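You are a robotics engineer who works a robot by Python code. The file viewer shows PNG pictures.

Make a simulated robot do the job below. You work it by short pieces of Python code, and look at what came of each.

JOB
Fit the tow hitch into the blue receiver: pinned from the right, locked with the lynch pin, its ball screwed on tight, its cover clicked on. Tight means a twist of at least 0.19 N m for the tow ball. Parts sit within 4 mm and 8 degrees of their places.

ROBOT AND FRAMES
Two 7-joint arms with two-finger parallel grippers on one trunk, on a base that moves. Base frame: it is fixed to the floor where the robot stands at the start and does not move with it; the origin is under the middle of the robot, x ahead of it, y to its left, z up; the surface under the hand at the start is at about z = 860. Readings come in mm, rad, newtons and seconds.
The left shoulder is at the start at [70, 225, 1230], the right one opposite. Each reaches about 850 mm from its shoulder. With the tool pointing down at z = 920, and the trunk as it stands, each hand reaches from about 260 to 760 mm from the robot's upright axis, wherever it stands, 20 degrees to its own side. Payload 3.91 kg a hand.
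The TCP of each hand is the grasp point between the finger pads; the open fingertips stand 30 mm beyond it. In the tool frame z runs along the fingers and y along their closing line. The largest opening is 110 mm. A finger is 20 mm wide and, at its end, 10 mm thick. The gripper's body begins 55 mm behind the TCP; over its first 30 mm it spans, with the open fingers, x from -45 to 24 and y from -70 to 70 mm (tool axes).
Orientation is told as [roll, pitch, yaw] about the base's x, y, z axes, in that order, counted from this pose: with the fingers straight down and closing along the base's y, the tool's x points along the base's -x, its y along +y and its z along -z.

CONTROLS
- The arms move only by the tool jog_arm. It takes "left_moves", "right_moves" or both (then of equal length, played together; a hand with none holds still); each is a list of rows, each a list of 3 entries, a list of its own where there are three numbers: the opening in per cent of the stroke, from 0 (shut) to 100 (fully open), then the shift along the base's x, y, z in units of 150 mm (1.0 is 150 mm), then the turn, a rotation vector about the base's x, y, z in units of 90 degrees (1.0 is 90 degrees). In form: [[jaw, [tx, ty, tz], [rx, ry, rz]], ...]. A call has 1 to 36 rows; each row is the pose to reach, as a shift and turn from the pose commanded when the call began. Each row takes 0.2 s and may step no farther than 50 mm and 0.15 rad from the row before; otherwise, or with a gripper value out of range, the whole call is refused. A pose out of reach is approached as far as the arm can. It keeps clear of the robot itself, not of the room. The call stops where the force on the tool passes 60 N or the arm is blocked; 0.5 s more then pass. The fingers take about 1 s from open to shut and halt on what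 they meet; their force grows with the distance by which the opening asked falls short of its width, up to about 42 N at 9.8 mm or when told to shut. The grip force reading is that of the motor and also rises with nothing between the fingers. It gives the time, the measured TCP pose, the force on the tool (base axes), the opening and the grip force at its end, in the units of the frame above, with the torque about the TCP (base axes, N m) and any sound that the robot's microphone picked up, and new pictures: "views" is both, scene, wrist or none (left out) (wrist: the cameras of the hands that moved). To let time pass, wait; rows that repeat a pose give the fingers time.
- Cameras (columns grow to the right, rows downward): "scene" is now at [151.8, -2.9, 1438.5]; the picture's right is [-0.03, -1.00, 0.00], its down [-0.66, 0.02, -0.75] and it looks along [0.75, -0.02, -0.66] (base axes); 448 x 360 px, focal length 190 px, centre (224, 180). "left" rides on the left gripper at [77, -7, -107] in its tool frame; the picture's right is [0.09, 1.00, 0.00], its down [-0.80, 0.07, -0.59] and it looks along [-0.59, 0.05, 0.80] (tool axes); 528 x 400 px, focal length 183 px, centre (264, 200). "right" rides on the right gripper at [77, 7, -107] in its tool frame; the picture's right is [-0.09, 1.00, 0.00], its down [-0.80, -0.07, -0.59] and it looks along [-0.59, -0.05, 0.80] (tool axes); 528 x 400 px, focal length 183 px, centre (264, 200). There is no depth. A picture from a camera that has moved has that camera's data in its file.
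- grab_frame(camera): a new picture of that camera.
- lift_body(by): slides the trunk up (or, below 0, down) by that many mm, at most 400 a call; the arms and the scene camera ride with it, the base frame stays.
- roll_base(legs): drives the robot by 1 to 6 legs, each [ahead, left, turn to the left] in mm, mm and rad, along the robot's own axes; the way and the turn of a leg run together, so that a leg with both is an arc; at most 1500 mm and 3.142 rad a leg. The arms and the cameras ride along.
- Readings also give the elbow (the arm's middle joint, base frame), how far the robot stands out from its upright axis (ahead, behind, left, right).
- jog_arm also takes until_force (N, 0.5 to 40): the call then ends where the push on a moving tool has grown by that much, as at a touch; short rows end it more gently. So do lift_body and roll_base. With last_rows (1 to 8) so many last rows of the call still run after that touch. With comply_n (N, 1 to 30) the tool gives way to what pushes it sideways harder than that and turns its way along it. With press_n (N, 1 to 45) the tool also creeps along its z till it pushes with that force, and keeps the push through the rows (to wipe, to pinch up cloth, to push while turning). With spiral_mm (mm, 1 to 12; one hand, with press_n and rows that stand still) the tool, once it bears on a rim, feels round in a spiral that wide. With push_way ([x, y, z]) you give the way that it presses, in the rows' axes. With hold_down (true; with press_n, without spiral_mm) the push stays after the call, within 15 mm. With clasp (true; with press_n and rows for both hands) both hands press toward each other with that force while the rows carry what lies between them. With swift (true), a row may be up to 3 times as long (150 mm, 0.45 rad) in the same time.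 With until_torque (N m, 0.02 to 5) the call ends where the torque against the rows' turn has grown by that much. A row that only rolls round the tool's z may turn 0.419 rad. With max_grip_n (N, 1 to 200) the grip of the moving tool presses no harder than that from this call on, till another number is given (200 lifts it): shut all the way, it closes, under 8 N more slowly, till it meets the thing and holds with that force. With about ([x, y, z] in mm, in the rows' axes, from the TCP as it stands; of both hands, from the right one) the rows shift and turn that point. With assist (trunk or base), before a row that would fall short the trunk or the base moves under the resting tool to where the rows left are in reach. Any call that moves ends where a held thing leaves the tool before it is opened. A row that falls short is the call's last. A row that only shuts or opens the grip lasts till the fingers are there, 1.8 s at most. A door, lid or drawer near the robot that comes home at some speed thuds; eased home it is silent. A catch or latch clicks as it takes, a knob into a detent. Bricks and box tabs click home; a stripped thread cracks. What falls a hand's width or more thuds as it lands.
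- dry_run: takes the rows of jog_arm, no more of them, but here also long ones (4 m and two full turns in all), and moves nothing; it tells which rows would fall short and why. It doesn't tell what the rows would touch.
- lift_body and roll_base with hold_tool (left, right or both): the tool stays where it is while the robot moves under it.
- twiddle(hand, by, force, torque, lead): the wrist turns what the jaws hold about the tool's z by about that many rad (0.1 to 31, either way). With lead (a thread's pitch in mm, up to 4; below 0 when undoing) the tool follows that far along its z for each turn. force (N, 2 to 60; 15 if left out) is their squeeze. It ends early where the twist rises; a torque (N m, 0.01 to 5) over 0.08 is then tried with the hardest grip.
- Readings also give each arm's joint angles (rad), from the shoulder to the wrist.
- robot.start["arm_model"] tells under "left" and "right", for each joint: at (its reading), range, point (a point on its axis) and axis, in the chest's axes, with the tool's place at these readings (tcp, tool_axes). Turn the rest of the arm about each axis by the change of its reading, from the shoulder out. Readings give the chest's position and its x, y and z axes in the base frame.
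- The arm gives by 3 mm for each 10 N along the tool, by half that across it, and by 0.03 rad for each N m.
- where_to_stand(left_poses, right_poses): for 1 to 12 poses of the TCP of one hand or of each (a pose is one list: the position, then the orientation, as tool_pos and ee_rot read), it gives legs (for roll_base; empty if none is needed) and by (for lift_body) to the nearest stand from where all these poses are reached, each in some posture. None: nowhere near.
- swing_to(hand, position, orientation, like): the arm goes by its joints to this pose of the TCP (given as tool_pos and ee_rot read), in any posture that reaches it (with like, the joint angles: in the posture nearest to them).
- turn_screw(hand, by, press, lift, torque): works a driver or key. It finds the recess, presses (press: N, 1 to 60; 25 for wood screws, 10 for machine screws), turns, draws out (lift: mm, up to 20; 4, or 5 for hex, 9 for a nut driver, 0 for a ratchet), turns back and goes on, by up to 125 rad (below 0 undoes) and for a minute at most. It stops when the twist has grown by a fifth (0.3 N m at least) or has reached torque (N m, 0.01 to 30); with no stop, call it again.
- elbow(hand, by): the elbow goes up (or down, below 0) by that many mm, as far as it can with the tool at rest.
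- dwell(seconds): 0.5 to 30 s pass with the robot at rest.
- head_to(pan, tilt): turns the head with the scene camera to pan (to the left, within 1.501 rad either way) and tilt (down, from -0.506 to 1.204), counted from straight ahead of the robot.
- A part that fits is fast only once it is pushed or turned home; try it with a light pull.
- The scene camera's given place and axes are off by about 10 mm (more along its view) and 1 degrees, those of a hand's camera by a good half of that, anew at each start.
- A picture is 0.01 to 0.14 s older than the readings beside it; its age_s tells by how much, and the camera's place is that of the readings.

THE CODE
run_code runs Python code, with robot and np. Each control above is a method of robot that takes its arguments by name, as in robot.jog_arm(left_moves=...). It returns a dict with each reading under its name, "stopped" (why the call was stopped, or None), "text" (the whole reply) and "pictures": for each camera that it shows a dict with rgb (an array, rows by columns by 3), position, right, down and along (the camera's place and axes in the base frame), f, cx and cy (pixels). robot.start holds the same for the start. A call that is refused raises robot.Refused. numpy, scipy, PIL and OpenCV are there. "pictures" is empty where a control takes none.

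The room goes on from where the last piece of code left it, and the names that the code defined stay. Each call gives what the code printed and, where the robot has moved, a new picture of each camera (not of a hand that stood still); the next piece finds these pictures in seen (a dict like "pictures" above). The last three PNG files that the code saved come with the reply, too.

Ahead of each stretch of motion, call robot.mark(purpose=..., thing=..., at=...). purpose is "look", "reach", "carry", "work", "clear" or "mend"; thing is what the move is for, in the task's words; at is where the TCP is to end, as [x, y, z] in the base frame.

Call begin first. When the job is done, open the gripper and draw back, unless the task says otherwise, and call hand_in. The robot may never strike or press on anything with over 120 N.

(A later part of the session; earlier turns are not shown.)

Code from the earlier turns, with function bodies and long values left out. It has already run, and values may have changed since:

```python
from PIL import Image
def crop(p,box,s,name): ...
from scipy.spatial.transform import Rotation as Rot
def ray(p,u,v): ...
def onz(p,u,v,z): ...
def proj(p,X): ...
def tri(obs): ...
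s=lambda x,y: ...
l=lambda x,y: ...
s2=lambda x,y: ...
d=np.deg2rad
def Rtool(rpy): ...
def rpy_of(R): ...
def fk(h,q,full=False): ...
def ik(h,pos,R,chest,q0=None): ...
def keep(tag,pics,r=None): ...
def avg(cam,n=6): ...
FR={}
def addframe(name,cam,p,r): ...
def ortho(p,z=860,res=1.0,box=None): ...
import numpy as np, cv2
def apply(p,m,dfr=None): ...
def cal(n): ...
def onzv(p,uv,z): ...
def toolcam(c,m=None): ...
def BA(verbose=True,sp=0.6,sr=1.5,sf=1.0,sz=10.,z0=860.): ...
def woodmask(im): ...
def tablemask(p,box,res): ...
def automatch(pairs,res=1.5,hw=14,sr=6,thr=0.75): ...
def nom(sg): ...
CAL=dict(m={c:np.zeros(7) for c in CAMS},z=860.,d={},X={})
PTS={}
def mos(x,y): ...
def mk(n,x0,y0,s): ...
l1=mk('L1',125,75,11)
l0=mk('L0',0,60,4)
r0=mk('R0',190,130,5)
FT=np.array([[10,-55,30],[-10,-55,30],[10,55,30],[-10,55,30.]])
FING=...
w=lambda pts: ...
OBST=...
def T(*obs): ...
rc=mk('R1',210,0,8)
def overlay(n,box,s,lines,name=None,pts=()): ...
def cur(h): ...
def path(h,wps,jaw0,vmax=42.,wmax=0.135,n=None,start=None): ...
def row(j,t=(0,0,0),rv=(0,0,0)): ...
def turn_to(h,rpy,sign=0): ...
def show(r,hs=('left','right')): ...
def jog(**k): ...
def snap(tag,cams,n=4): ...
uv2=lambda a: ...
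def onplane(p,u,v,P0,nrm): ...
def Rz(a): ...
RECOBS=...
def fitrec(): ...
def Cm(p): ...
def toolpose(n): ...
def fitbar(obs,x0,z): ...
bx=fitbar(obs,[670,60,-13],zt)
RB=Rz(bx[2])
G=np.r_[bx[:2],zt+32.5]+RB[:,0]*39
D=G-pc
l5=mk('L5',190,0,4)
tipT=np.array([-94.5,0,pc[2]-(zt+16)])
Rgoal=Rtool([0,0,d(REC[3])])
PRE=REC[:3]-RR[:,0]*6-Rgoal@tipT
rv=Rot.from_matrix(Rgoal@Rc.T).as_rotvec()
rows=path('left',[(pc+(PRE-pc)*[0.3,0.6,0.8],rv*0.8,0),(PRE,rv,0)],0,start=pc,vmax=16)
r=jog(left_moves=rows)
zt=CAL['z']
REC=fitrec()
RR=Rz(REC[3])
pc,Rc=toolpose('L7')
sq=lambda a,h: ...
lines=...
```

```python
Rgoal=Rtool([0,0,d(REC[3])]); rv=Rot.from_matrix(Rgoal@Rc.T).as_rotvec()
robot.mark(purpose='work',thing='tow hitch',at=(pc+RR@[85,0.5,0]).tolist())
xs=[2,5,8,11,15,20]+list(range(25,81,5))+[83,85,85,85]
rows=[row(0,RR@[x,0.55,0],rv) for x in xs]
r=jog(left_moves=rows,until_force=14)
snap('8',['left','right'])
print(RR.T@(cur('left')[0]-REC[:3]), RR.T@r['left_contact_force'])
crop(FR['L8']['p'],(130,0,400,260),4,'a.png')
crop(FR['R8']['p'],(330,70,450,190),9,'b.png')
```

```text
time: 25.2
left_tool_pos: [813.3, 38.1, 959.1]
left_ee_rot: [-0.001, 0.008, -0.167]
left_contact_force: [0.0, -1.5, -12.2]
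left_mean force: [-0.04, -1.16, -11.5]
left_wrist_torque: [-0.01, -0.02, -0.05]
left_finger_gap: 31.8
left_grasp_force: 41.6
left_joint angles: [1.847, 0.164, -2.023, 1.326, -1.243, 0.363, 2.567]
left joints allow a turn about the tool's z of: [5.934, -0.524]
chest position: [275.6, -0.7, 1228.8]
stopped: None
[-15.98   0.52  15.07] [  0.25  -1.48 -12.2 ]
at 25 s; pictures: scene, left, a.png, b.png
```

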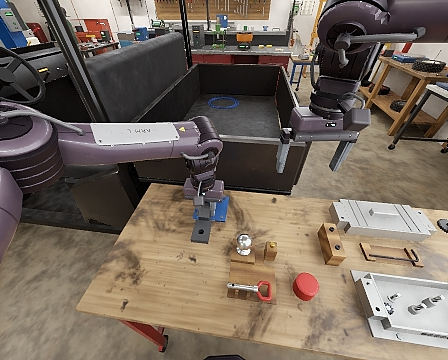

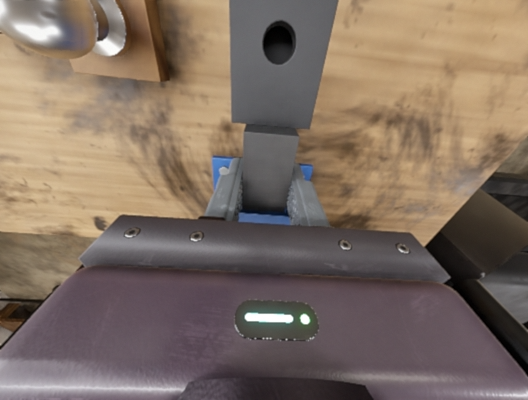

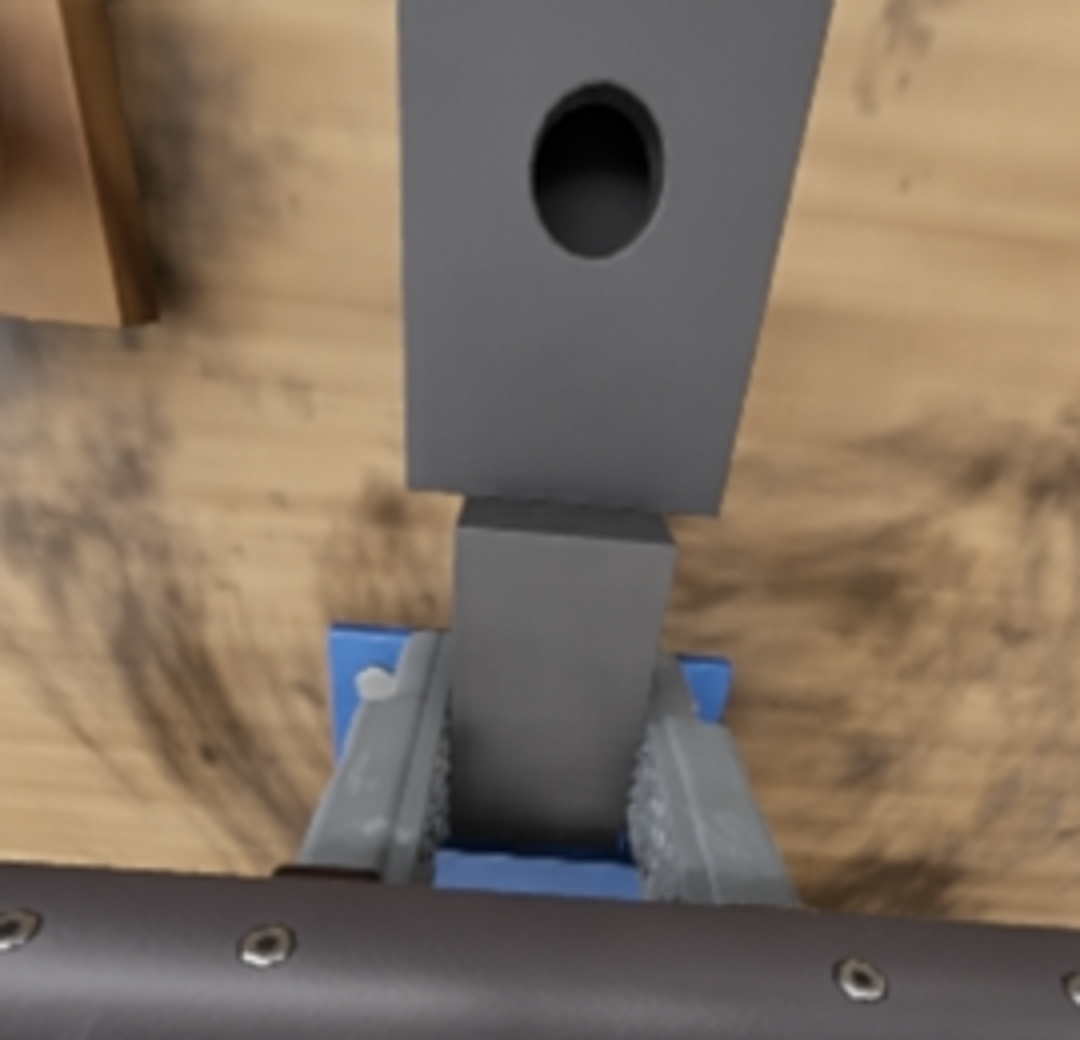

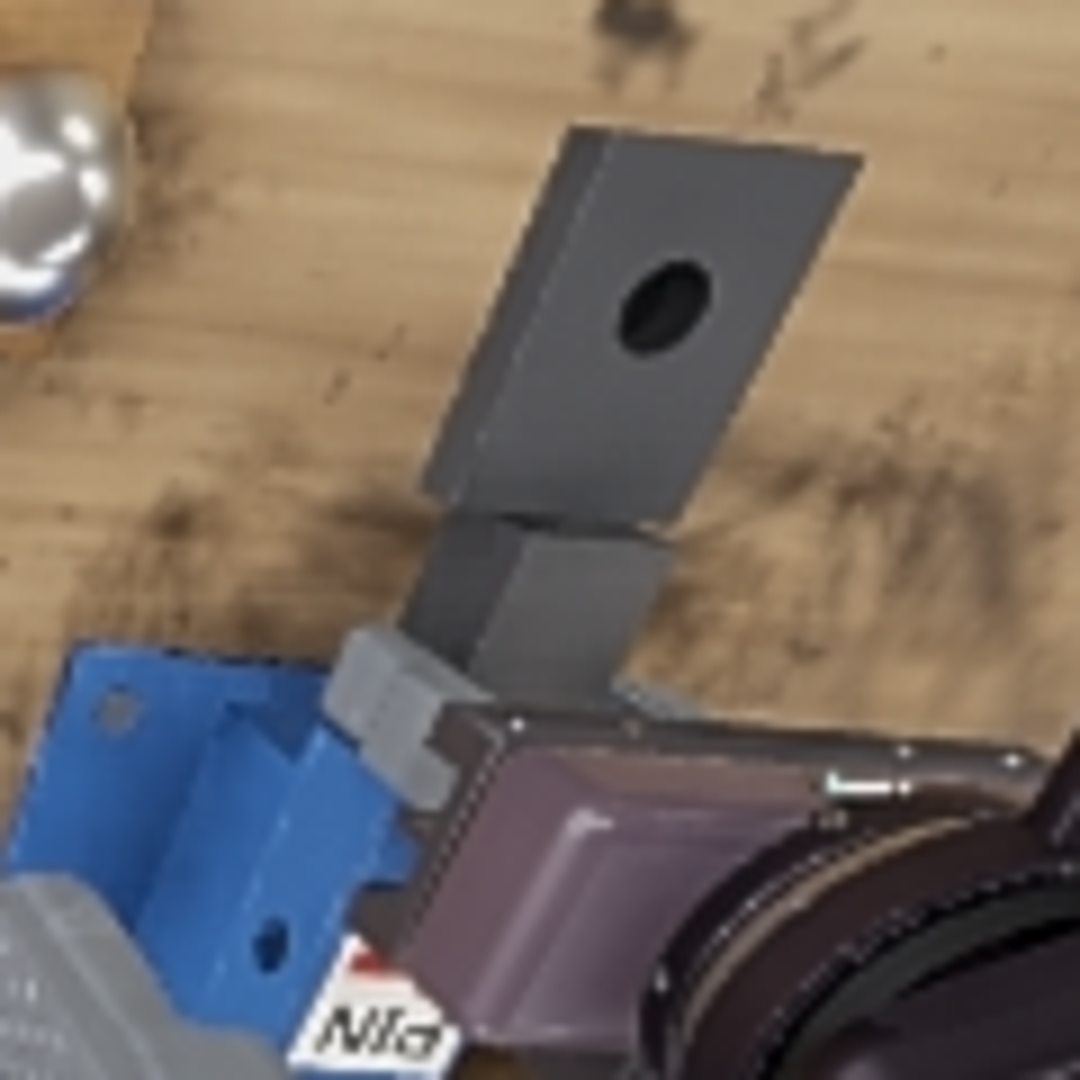

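```python
robot.mark(purpose='work',thing='tow hitch',at=(REC[:3]+RR@[-20,0,15.5]).tolist())
b=RR@[-24,0,-0.5]
rows=[row(39),row(39),row(39,b*0.3),row(39,b*0.75),row(39,b),row(0,b),row(0,b),row(0,b)]
r=jog(left_moves=rows); print(RR.T@(cur('left')[0]-REC[:3]))
snap('9',['left'])
if r['stopped'] is None and 30<r['left_finger_gap']<34:
    r=jog(left_moves=[row(0,RR@[x,0,0]) for x in (3,7,11,15,17.5,19,20.5,22,23,24,24,24)],until_force=16)
    print(RR.T@(cur('left')[0]-REC[:3]), RR.T@r['left_contact_force'])
    snap('10',['left','right'])
    Image.fromarray(np.hstack([FR[n]['p']['rgb'][:240,190:350] for n in ('L9','L10')])).resize((1280,960),Image.BICUBIC).save('a.png')
    crop(FR['R10']['p'],(320,70,450,190),9,'b.png')
```

```text
time: 28.2
left_tool_pos: [789.7, 41.3, 960.6]
left_ee_rot: [-0.002, 0.001, -0.164]
left_contact_force: [-1.3, -0.6, -0.1]
left_mean force: [-0.73, -0.85, 0.28]
left_wrist_torque: [0.07, -0.06, -0.23]
left_finger_gap: 31.8
left_grasp_force: 42.3
left_joint angles: [1.85, 0.23, -1.99, 1.457, -1.246, 0.307, 2.63]
left joints allow a turn about the tool's z of: [5.934, -0.349]
chest position: [273.5, -0.9, 1229.1]
stopped: None
[-39.79  -0.23  16.57]
time: 30.8
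left_tool_pos: [808.8, 39.3, 960.2]
left_ee_rot: [-0.001, 0.011, -0.165]
left_contact_force: [-11.5, -0.5, 3.3]
left_mean force: [-10.83, 0.54, 3.39]
left_wrist_torque: [0.03, 0.06, -0.09]
left_finger_gap: 31.8
left_grasp_force: 42.4
left_joint angles: [1.85, 0.162, -2.03, 1.326, -1.236, 0.372, 2.569]
left joints allow a turn about the tool's z of: [5.934, -0.524]
chest position: [272.7, -1.7, 1228.4]
stopped: None
[-20.62   0.96  16.17] [-11.26  -2.39   3.3 ]
at 31 s; pictures: scene, left, a.png, b.png
```

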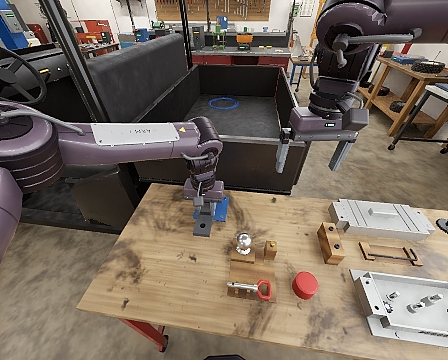

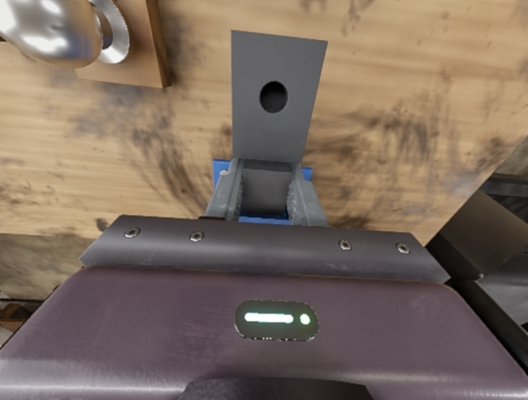

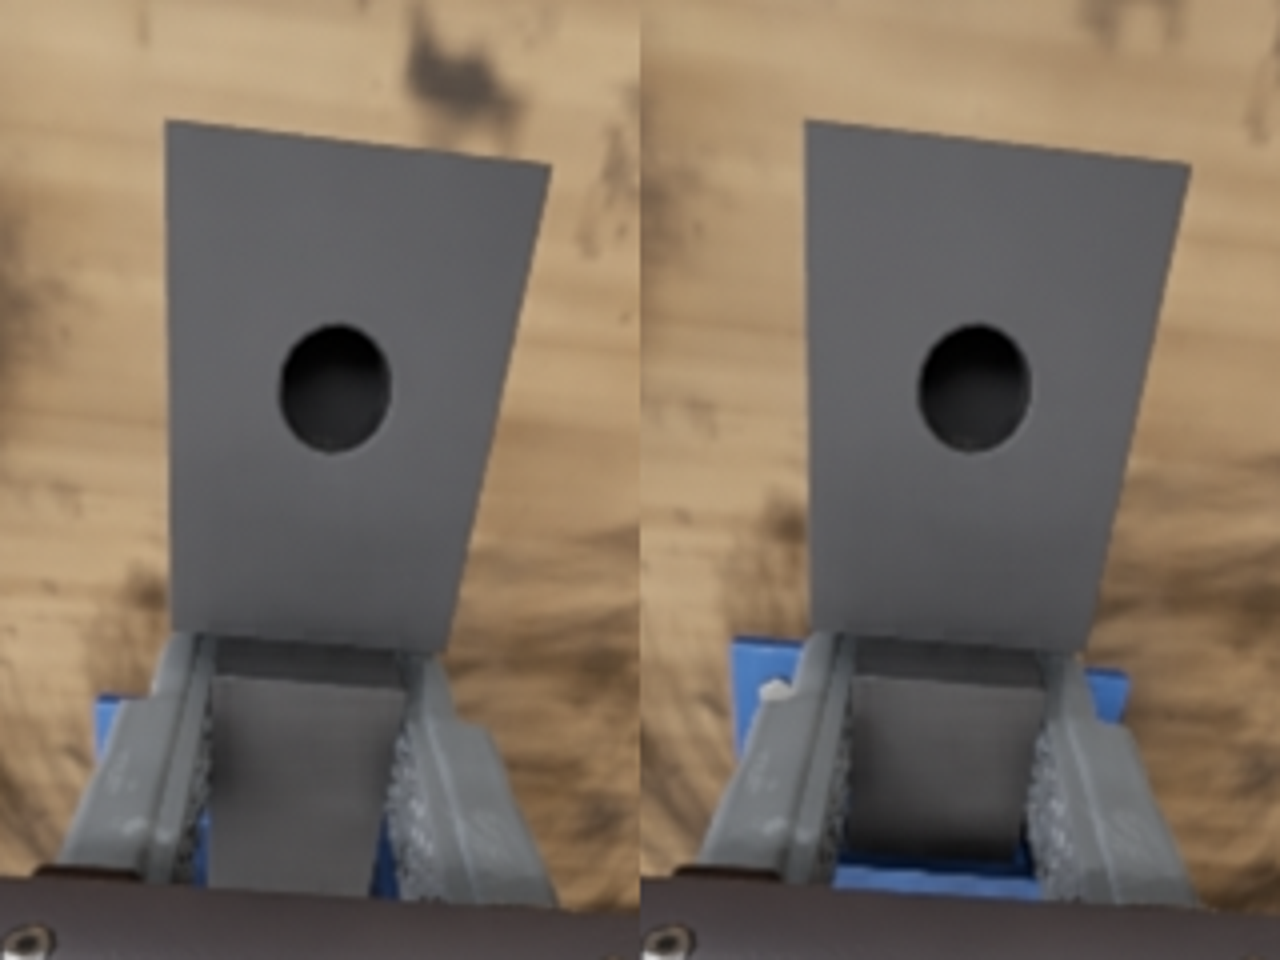

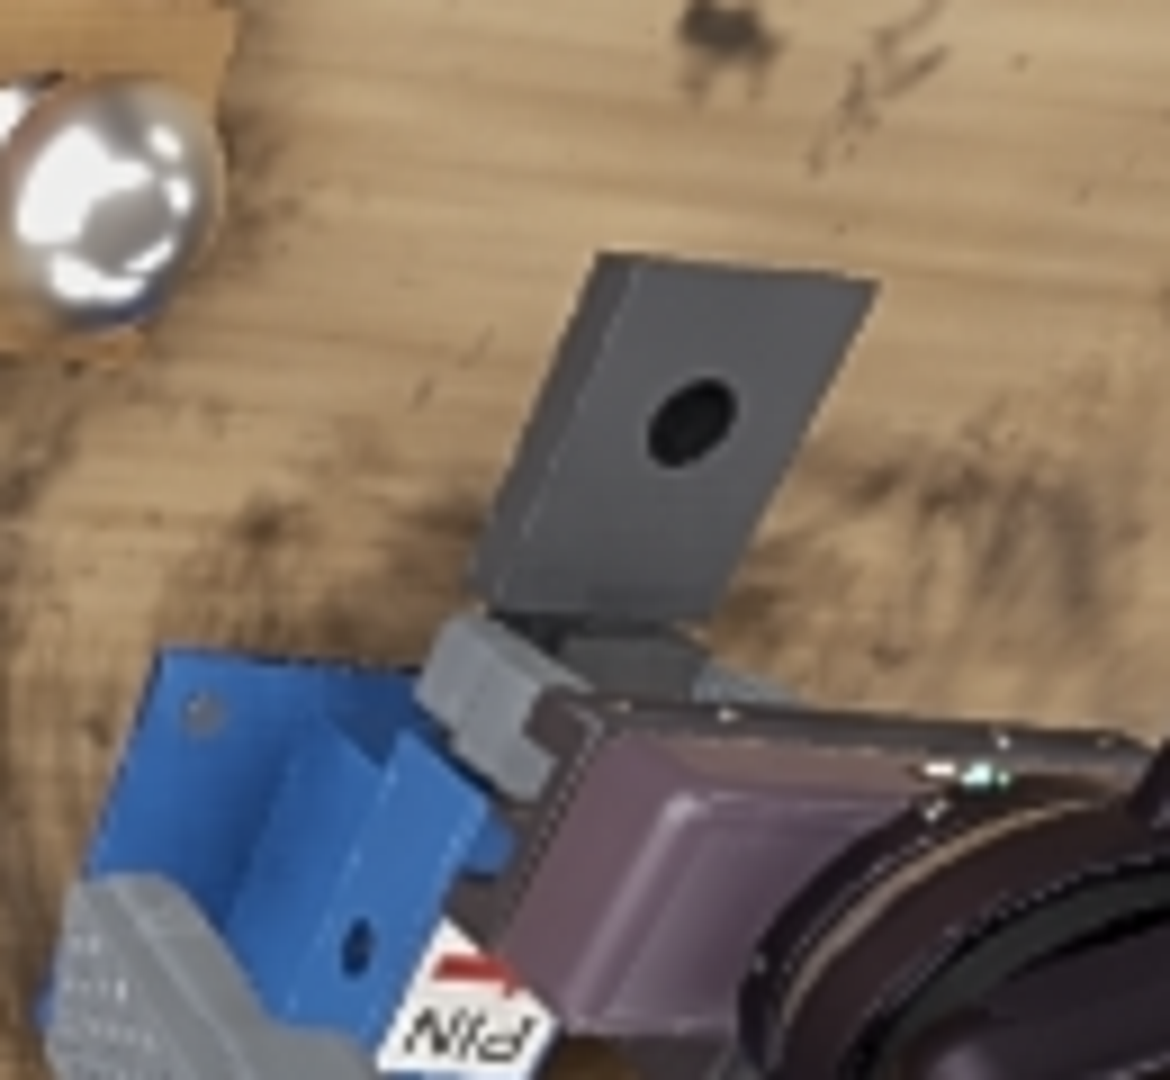

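```python
for n in ('R8','L9'): globals()[n]=FR.pop(n)
automatch([(a,n) for a in ('L8','L10') for n in ('L0','L1','R1','S1','L7')]+[('R10','R1')]); BA(sz=1.5,verbose=True)
zt=CAL['z']; REC=fitrec(); RR=Rz(REC[3])
l10=lambda x,y:mk('L10',190,0,4)(x-640,y); r10=mk('R10',320,70,9)
H,e=T(l10(974.5,387.5),r10(692,423)); print('ball hole',H,e,RR.T@(H-REC[:3]),'pin hole at',(RR.T@(H-REC[:3]))[0]+40.5+84.3)
for q in ((l10(805,120),r10(640,258)),(l10(1191,165),r10(879,283))): X,e=T(*q); print(RR.T@(X-REC[:3]),e)
l4p=mk('L4',0,0,5)
print('pinhole',*T(l4p(620,156),rc(1191,92),l0(549,206),r0(720,180)))
print('lynch top',*T(l4p(111,899),rc(616,697),l0(347,375),r0(486,377)))
print('lynch block',*T(l4p(228,799),rc(688,620)),*T(l4p(316,938),rc(659,779)),*T(l4p(50,783),rc(556,607)))
print('ball',*T(l4p(606,920),rc(968,731),l0(500,409),r0(637,394)))
print('ball block',*T(l4p(520,640),rc(803,528)),*T(l4p(872,670),rc(1090,562)))
box=(555,650,-155,-5)
Image.fromarray(np.vstack([np.hstack([ortho(cal(n),888.5,0.2,box) for n in ns]) for ns in (('S1','R0'),('R1','L0'),('L4','S0'))])).save('a.png')
```

```text
{'L8-L0': 25, 'L8-L1': 35, 'L8-R1': 34, 'L8-S1': 35, 'L8-L7': 11, 'L10-L0': 25, 'L10-L1': 33, 'L10-R1': 35, 'L10-S1': 34, 'L10-L7': 12, 'R10-R1': 44}
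scene [  0.92   4.31   3.46 -15.34   6.5    9.53   0.38] +- [1.57 1.28 1.26 1.81 2.27 1.64 0.95]
left [-0.55  3.57  6.82 -3.38 -1.79  0.47 -0.14] +- [0.37 0.46 0.76 1.5  1.37 1.51 0.93]
right [-1.17 -3.39 -7.13 -0.88  4.52 -2.8  -0.23] +- [0.66 0.69 1.08 1.71 1.77 1.61 0.95]
table z 859.04 +- 0.8 {'prior': (22, 0.6), 'fr': (102, 0.44), 'pts': (100, 0.9), 'onz': (4, 0.11), 'fing': (24, 0.51), 'match': (2548, 0.12)}
rec [829.04  35.01 944.02  -9.54  21.3   16.11 104.86] 0.41297369368058545
ball hole [754.55  46.86 942.82] [[-0.1, 0.4], [0.1, -0.1]] [-75.42  -0.66  -1.2 ] pin hole at 49.383556823472105
[-102.87  -25.13   -2.7 ] [[0.1, -0.4], [-0.1, 0.1]]
[-102.73   24.14   -2.82] [[-0.1, 0.2], [0.0, -0.0]]
pinhole [602.94 -35.19 894.66] [[0.1, -0.1], [-0.1, -0.2], [0.0, 0.3], [0.0, -0.1]]
lynch top [ 692.41 -154.11  929.47] [[0.8, -1.1], [-0.4, -0.4], [0.2, -0.3], [0.1, 0.9]]
lynch block [ 681.24 -136.11  917.62] [[-0.3, -0.3], [0.0, 0.2]] [ 710.96 -142.43  917.26] [[0.4, 0.4], [-0.1, -0.3]] [ 676.27 -165.03  917.39] [[-0.2, -0.1], [0.0, 0.1]]
ball [706.37 -75.05 929.21] [[-1.9, 2.2], [0.2, 0.1], [0.7, -0.3], [-0.2, -0.5]]
ball block [ 667.75 -103.59  877.11] [[-0.3, -0.4], [0.0, 0.2]] [679.55 -35.04 877.2 ] [[0.1, 0.3], [-0.0, -0.2]]
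at 31 s; pictures: a.png
```

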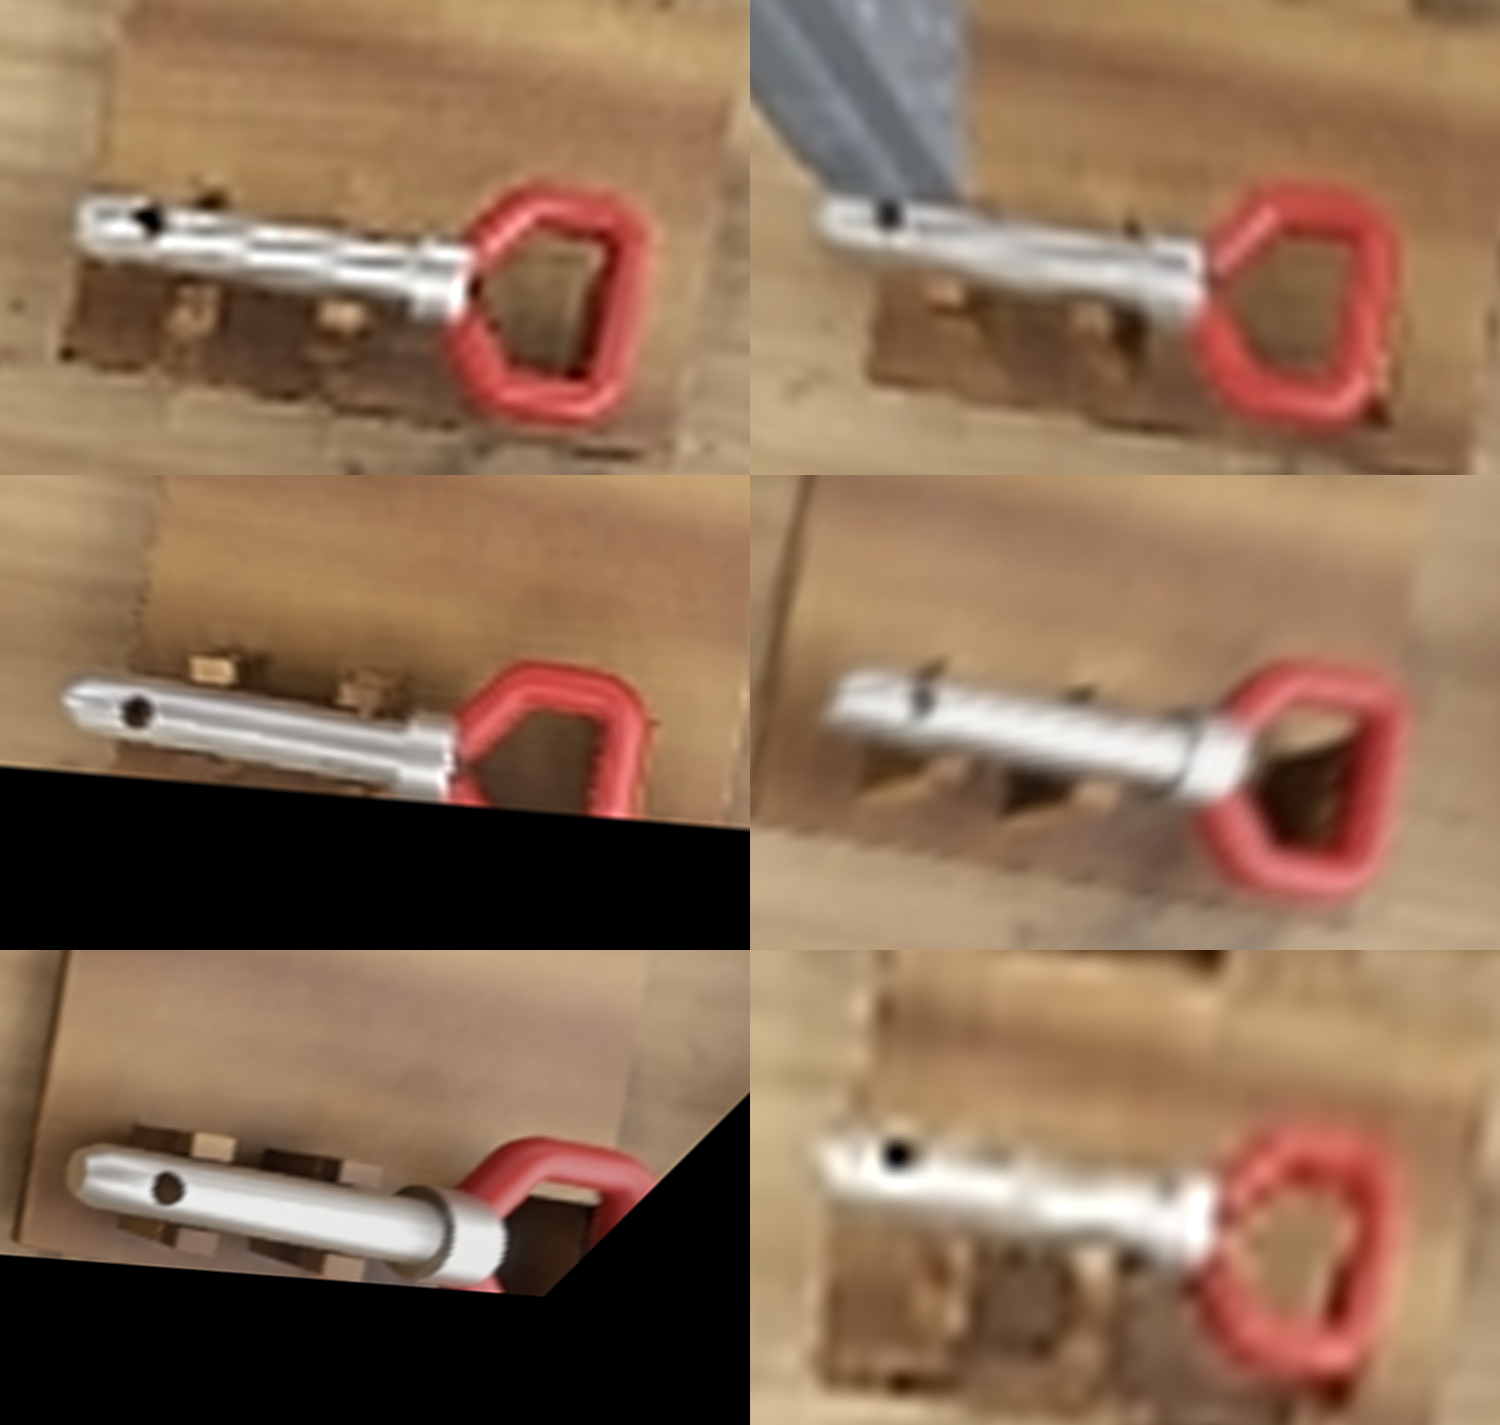

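```python
OBST.pop()  # the hitch no longer lies on the table
OBST.append(([(725,78),(715,25),(826,8),(835,60)],926,962))
OBST[7]=([(2000,0),(2001,0),(2001,1)],860,861)
pl=cur('left')[0]
GP=np.array([589.2,-116,888.5+22]); pyaw=80.5
rv=turn_to('right',[0,0,d(pyaw)])
rr=path('right',[(GP+[8,-4,120],rv*0.9,64),(GP+[2,0,55],rv,60)],100,n=15)
b=RR@[-3,0,0]
ll=[row(48,b),row(48,b),row(48,b)]+[[j,list(np.array(t)+b/150),w_] for j,t,w_ in path('left',[(pl+[0,0,48],np.zeros(3),48),(pl+[25,65,72],np.zeros(3),52),([888,215,1025],np.zeros(3),55)],48,n=12)]
ll=[[j,[float(a) for a in t],w_] for j,t,w_ in ll]
print(np.array([q[1] for q in ll])*150)
print(robot.dry_run(left_moves=ll,right_moves=rr)['text'])
p0=cur('right')[0]
print(robot.dry_run(right_moves=[row(60,np.array(q)-p0,rv) for q in (GP+[0,0,55],GP,GP+[0,0,100],[857,-100,966],[692,-149,1020],[692,-149,949])])['text'])
robot.mark(purpose='reach',thing='pin',at=GP.tolist())
r=jog(left_moves=ll,right_moves=rr)
snap('11',['left','right'])
crop(FR['R11']['p'],(150,70,380,250),5,'a.png')
crop(FR['L11']['p'],(30,20,230,230),5,'b.png')
```

```text
[[ -2.96   0.5    0.  ]
 [ -2.96   0.5    0.  ]
 [ -2.96   0.5    0.  ]
 [ -2.96   0.5    8.28]
 [ -2.96   0.5   24.84]
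 [ -2.87   0.74  49.64]
 [  4.15  19.74  62.9 ]
 [ 12.67  42.16  69.25]
 [ 21.85  65.04  72.  ]
 [ 31.82  87.78  71.94]
 [ 42.28 110.3   71.51]
 [ 53.2  132.58  70.38]
 [ 64.54 154.57  68.23]
 [ 72.3  169.03  66.1 ]
 [ 76.24 176.2   64.8 ]]
every row is in reach
every row is in reach
time: 35.1
left_tool_pos: [889.0, 213.5, 1024.5]
left_ee_rot: [-0.001, 0.003, -0.154]
left_contact_force: [0.3, 0.1, -0.2]
left_wrist_torque: [0.03, 0.02, -0.02]
left_finger_gap: 59.6
left_grasp_force: 0.0
left_joint angles: [2.004, 0.335, -2.279, 1.094, -1.257, 0.611, 2.128]
right_tool_pos: [591.1, -114.2, 965.4]
right_ee_rot: [-0.002, 0.004, 1.408]
right_contact_force: [-0.5, -0.7, 0.0]
right_wrist_torque: [0.0, 0.02, 0.01]
right_finger_gap: 65.3
right_grasp_force: 0.1
right_joint angles: [2.229, 0.499, -2.225, 2.374, -0.969, 0.19, 1.904]
left joints allow a turn about the tool's z of: [5.236, -0.873]
right joints allow a turn about the tool's z of: [1.047, -4.887]
chest position: [274.1, -0.8, 1228.6]
stopped: None
at 35 s; pictures: scene, right, left, a.png, b.png
```

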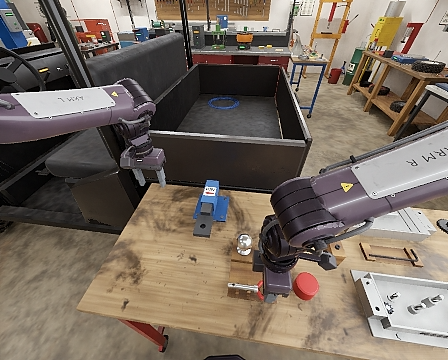

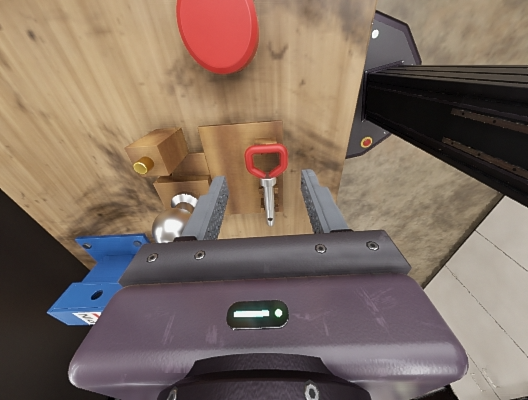

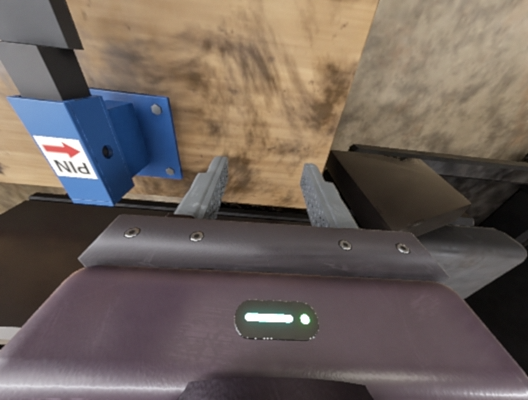

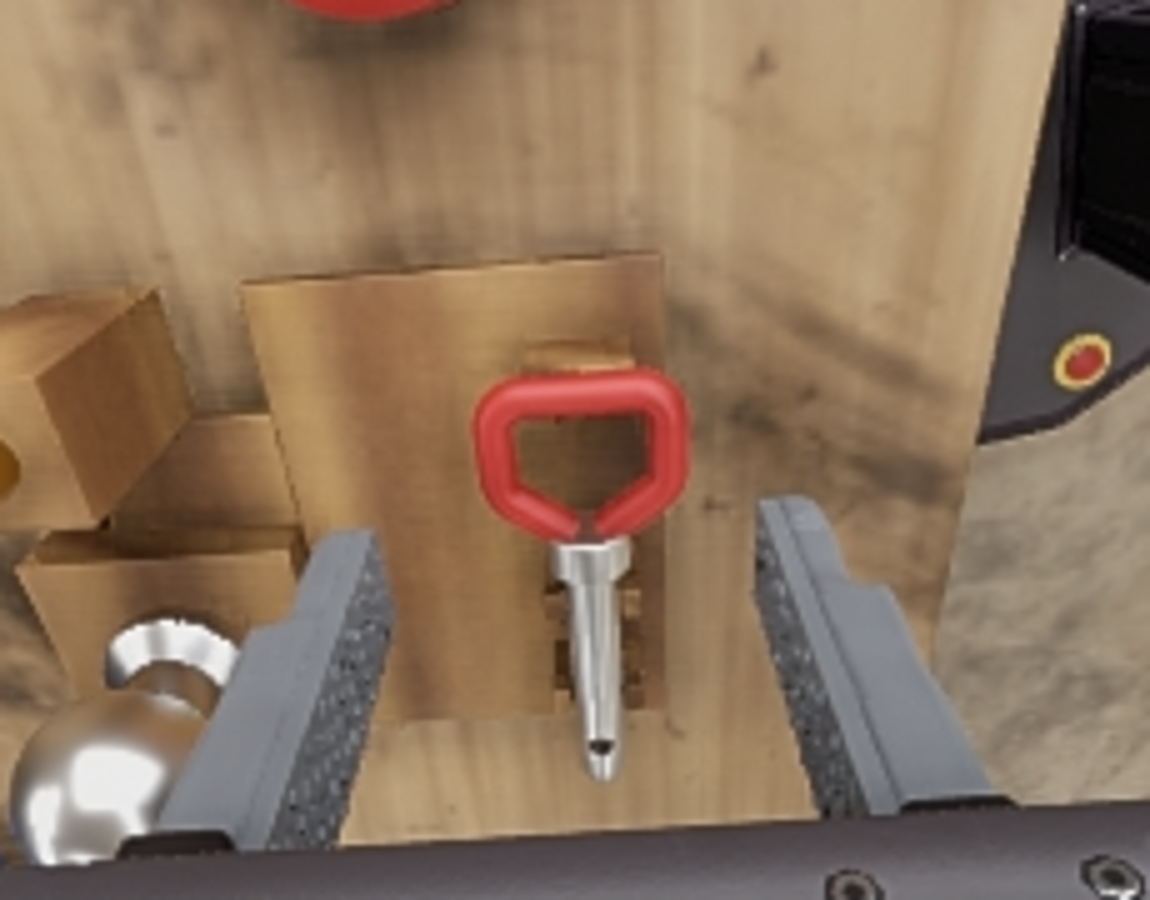

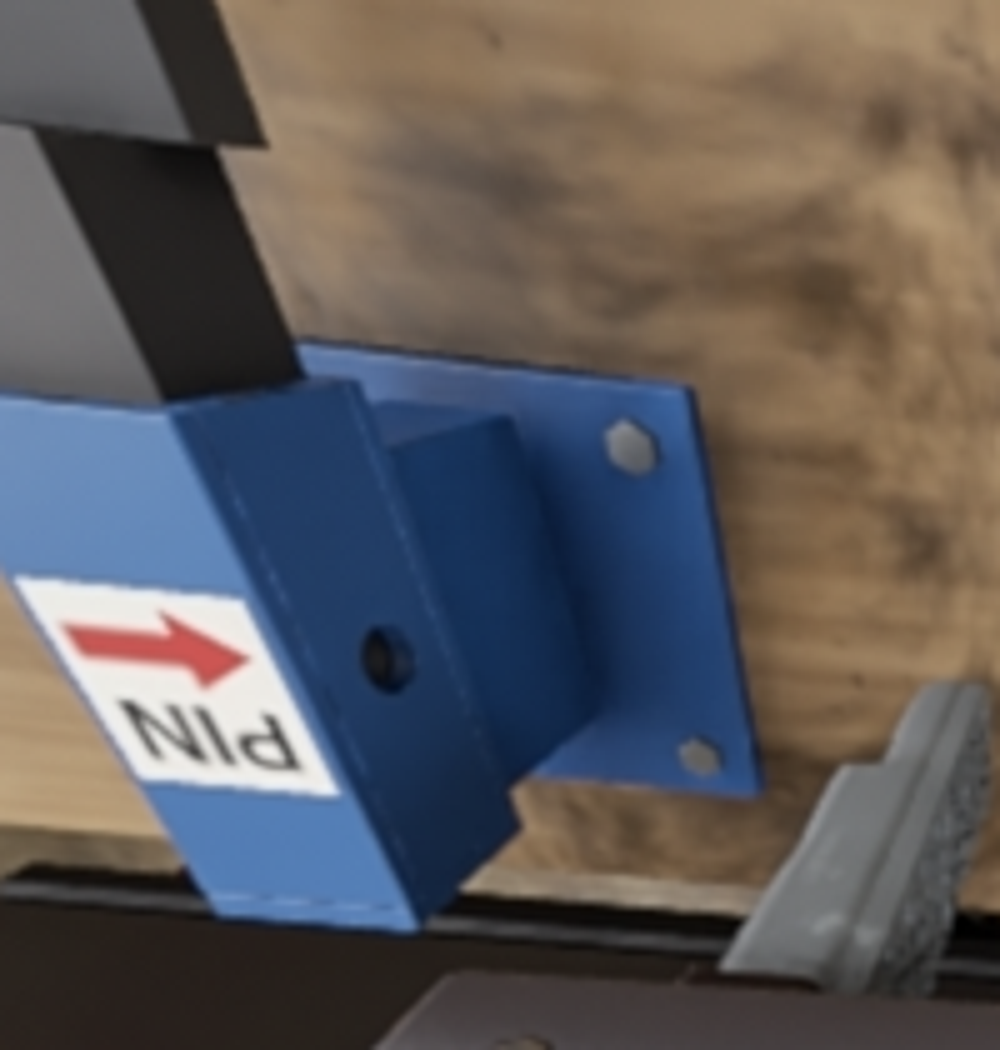

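```python
r11=mk('R11',150,70,5);l11=mk('L11',30,20,5)
def addp(k,*o): PTS.setdefault(k,{}).update(dict(o))
addp('lab_nr',l11(13,576));addp('lab_nl',l11(245,600));addp('lab_fl',l11(340,798));addp('lab_fr',l11(138,781))
addp('top_nl',l11(169,410));addp('top_fl',l11(418,932));addp('top_fr',l11(219,918))
addp('pinhole',r11(600,747),l4p(620,156),rc(1191,92))
addp('holeL',l11(388,659),l1(480,562))
addp('boardR',r11(243,285),rc(556,496))
for k in ('lynch','ball'): PTS.pop(k);CAL['X'].pop(k)
FING.append(('right',FT*[1,65.3/110,1],np.array([(373,529),(393,609),(758,501),(753,590)])/5+[150,70],1.5))
automatch([('L11',n) for n in ('L0','L1','R1','S1','L8')]+[('R11',n) for n in ('L0','R0','R1','S1','L4')]); BA(sz=1.5)
RECOBS+=[('o',0,1,1,l11(169,410)),('o',1,1,1,l11(418,932)),('o',1,-1,1,l11(219,918)),('o',0,1,-1,l11(356,378)),('o',1,1,-1,l11(523,830))]
zt=CAL['z']; REC=fitrec(); RR=Rz(REC[3])
for k in ('holeL','lab_nr','lab_nl','lab_fl','lab_fr','top_nl','top_fl','top_fr'): print(k,RR.T@(CAL['X'][k]-REC[:3]))
print(CAL['X']['pinhole'],CAL['d']['R11'],CAL['d']['L11'])
pc,Rc=toolpose('R11'); print(pc,rpy_of(Rc)*1000)
box=(555,630,-145,-10)
Image.fromarray(np.vstack([np.hstack([ortho(cal(n),888.5,0.15,box) for n in ns]) for ns in (('R11','R0'),('R1','L4'))])).save('a.png')
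crop(FR['R11']['p'],(40,225,160,335),9,'b.png')
crop(FR['R11']['p'],(110,115,220,250),8,'c.png')
```

```text
{'L11-L0': 20, 'L11-L1': 30, 'L11-R1': 24, 'L11-S1': 30, 'L11-L8': 23, 'R11-R0': 9, 'R11-R1': 14, 'R11-S1': 13}
scene [ -0.21   4.38   3.34 -15.1    7.87  10.13   0.4 ] +- [1.47 1.25 1.15 1.79 2.08 1.47 0.95]
left [-0.35  3.5   6.61 -3.91 -2.39  1.47 -0.13] +- [0.35 0.44 0.68 1.42 1.17 1.22 0.91]
right [-0.34 -3.49 -8.01 -0.96  2.78 -2.25 -0.09] +- [0.47 0.53 0.86 1.57 1.35 1.29 0.93]
table z 859.38 +- 0.71 {'prior': (22, 0.6), 'fr': (114, 0.45), 'pts': (116, 0.86), 'onz': (4, 0.11), 'fing': (32, 0.58), 'match': (2874, 0.12)}
rec [828.63  35.36 944.46 -10.    21.26  16.07 105.61] 0.44705999942339447
holeL [49.97 20.97 -1.55]
lab_nr [ 29.67 -19.45  21.18]
lab_nl [29.51 19.73 21.49]
lab_fl [70.31 19.57 22.38]
lab_fr [ 70.25 -19.03  22.53]
top_nl [-0.53 21.95 21.07]
top_fl [104.47  22.5   22.9 ]
top_fr [105.29 -20.86  22.2 ]
[603.01 -34.6  895.61] [-0.24 -0.55  0.2  -0.77 -0.22 -0.08] [-0.09  0.31 -0.31  0.95  0.27 -0.66]
[ 591.53 -114.55  965.01] [  -1.38    3.91 1407.9 ]
at 35 s; pictures: a.png, b.png, c.png
```

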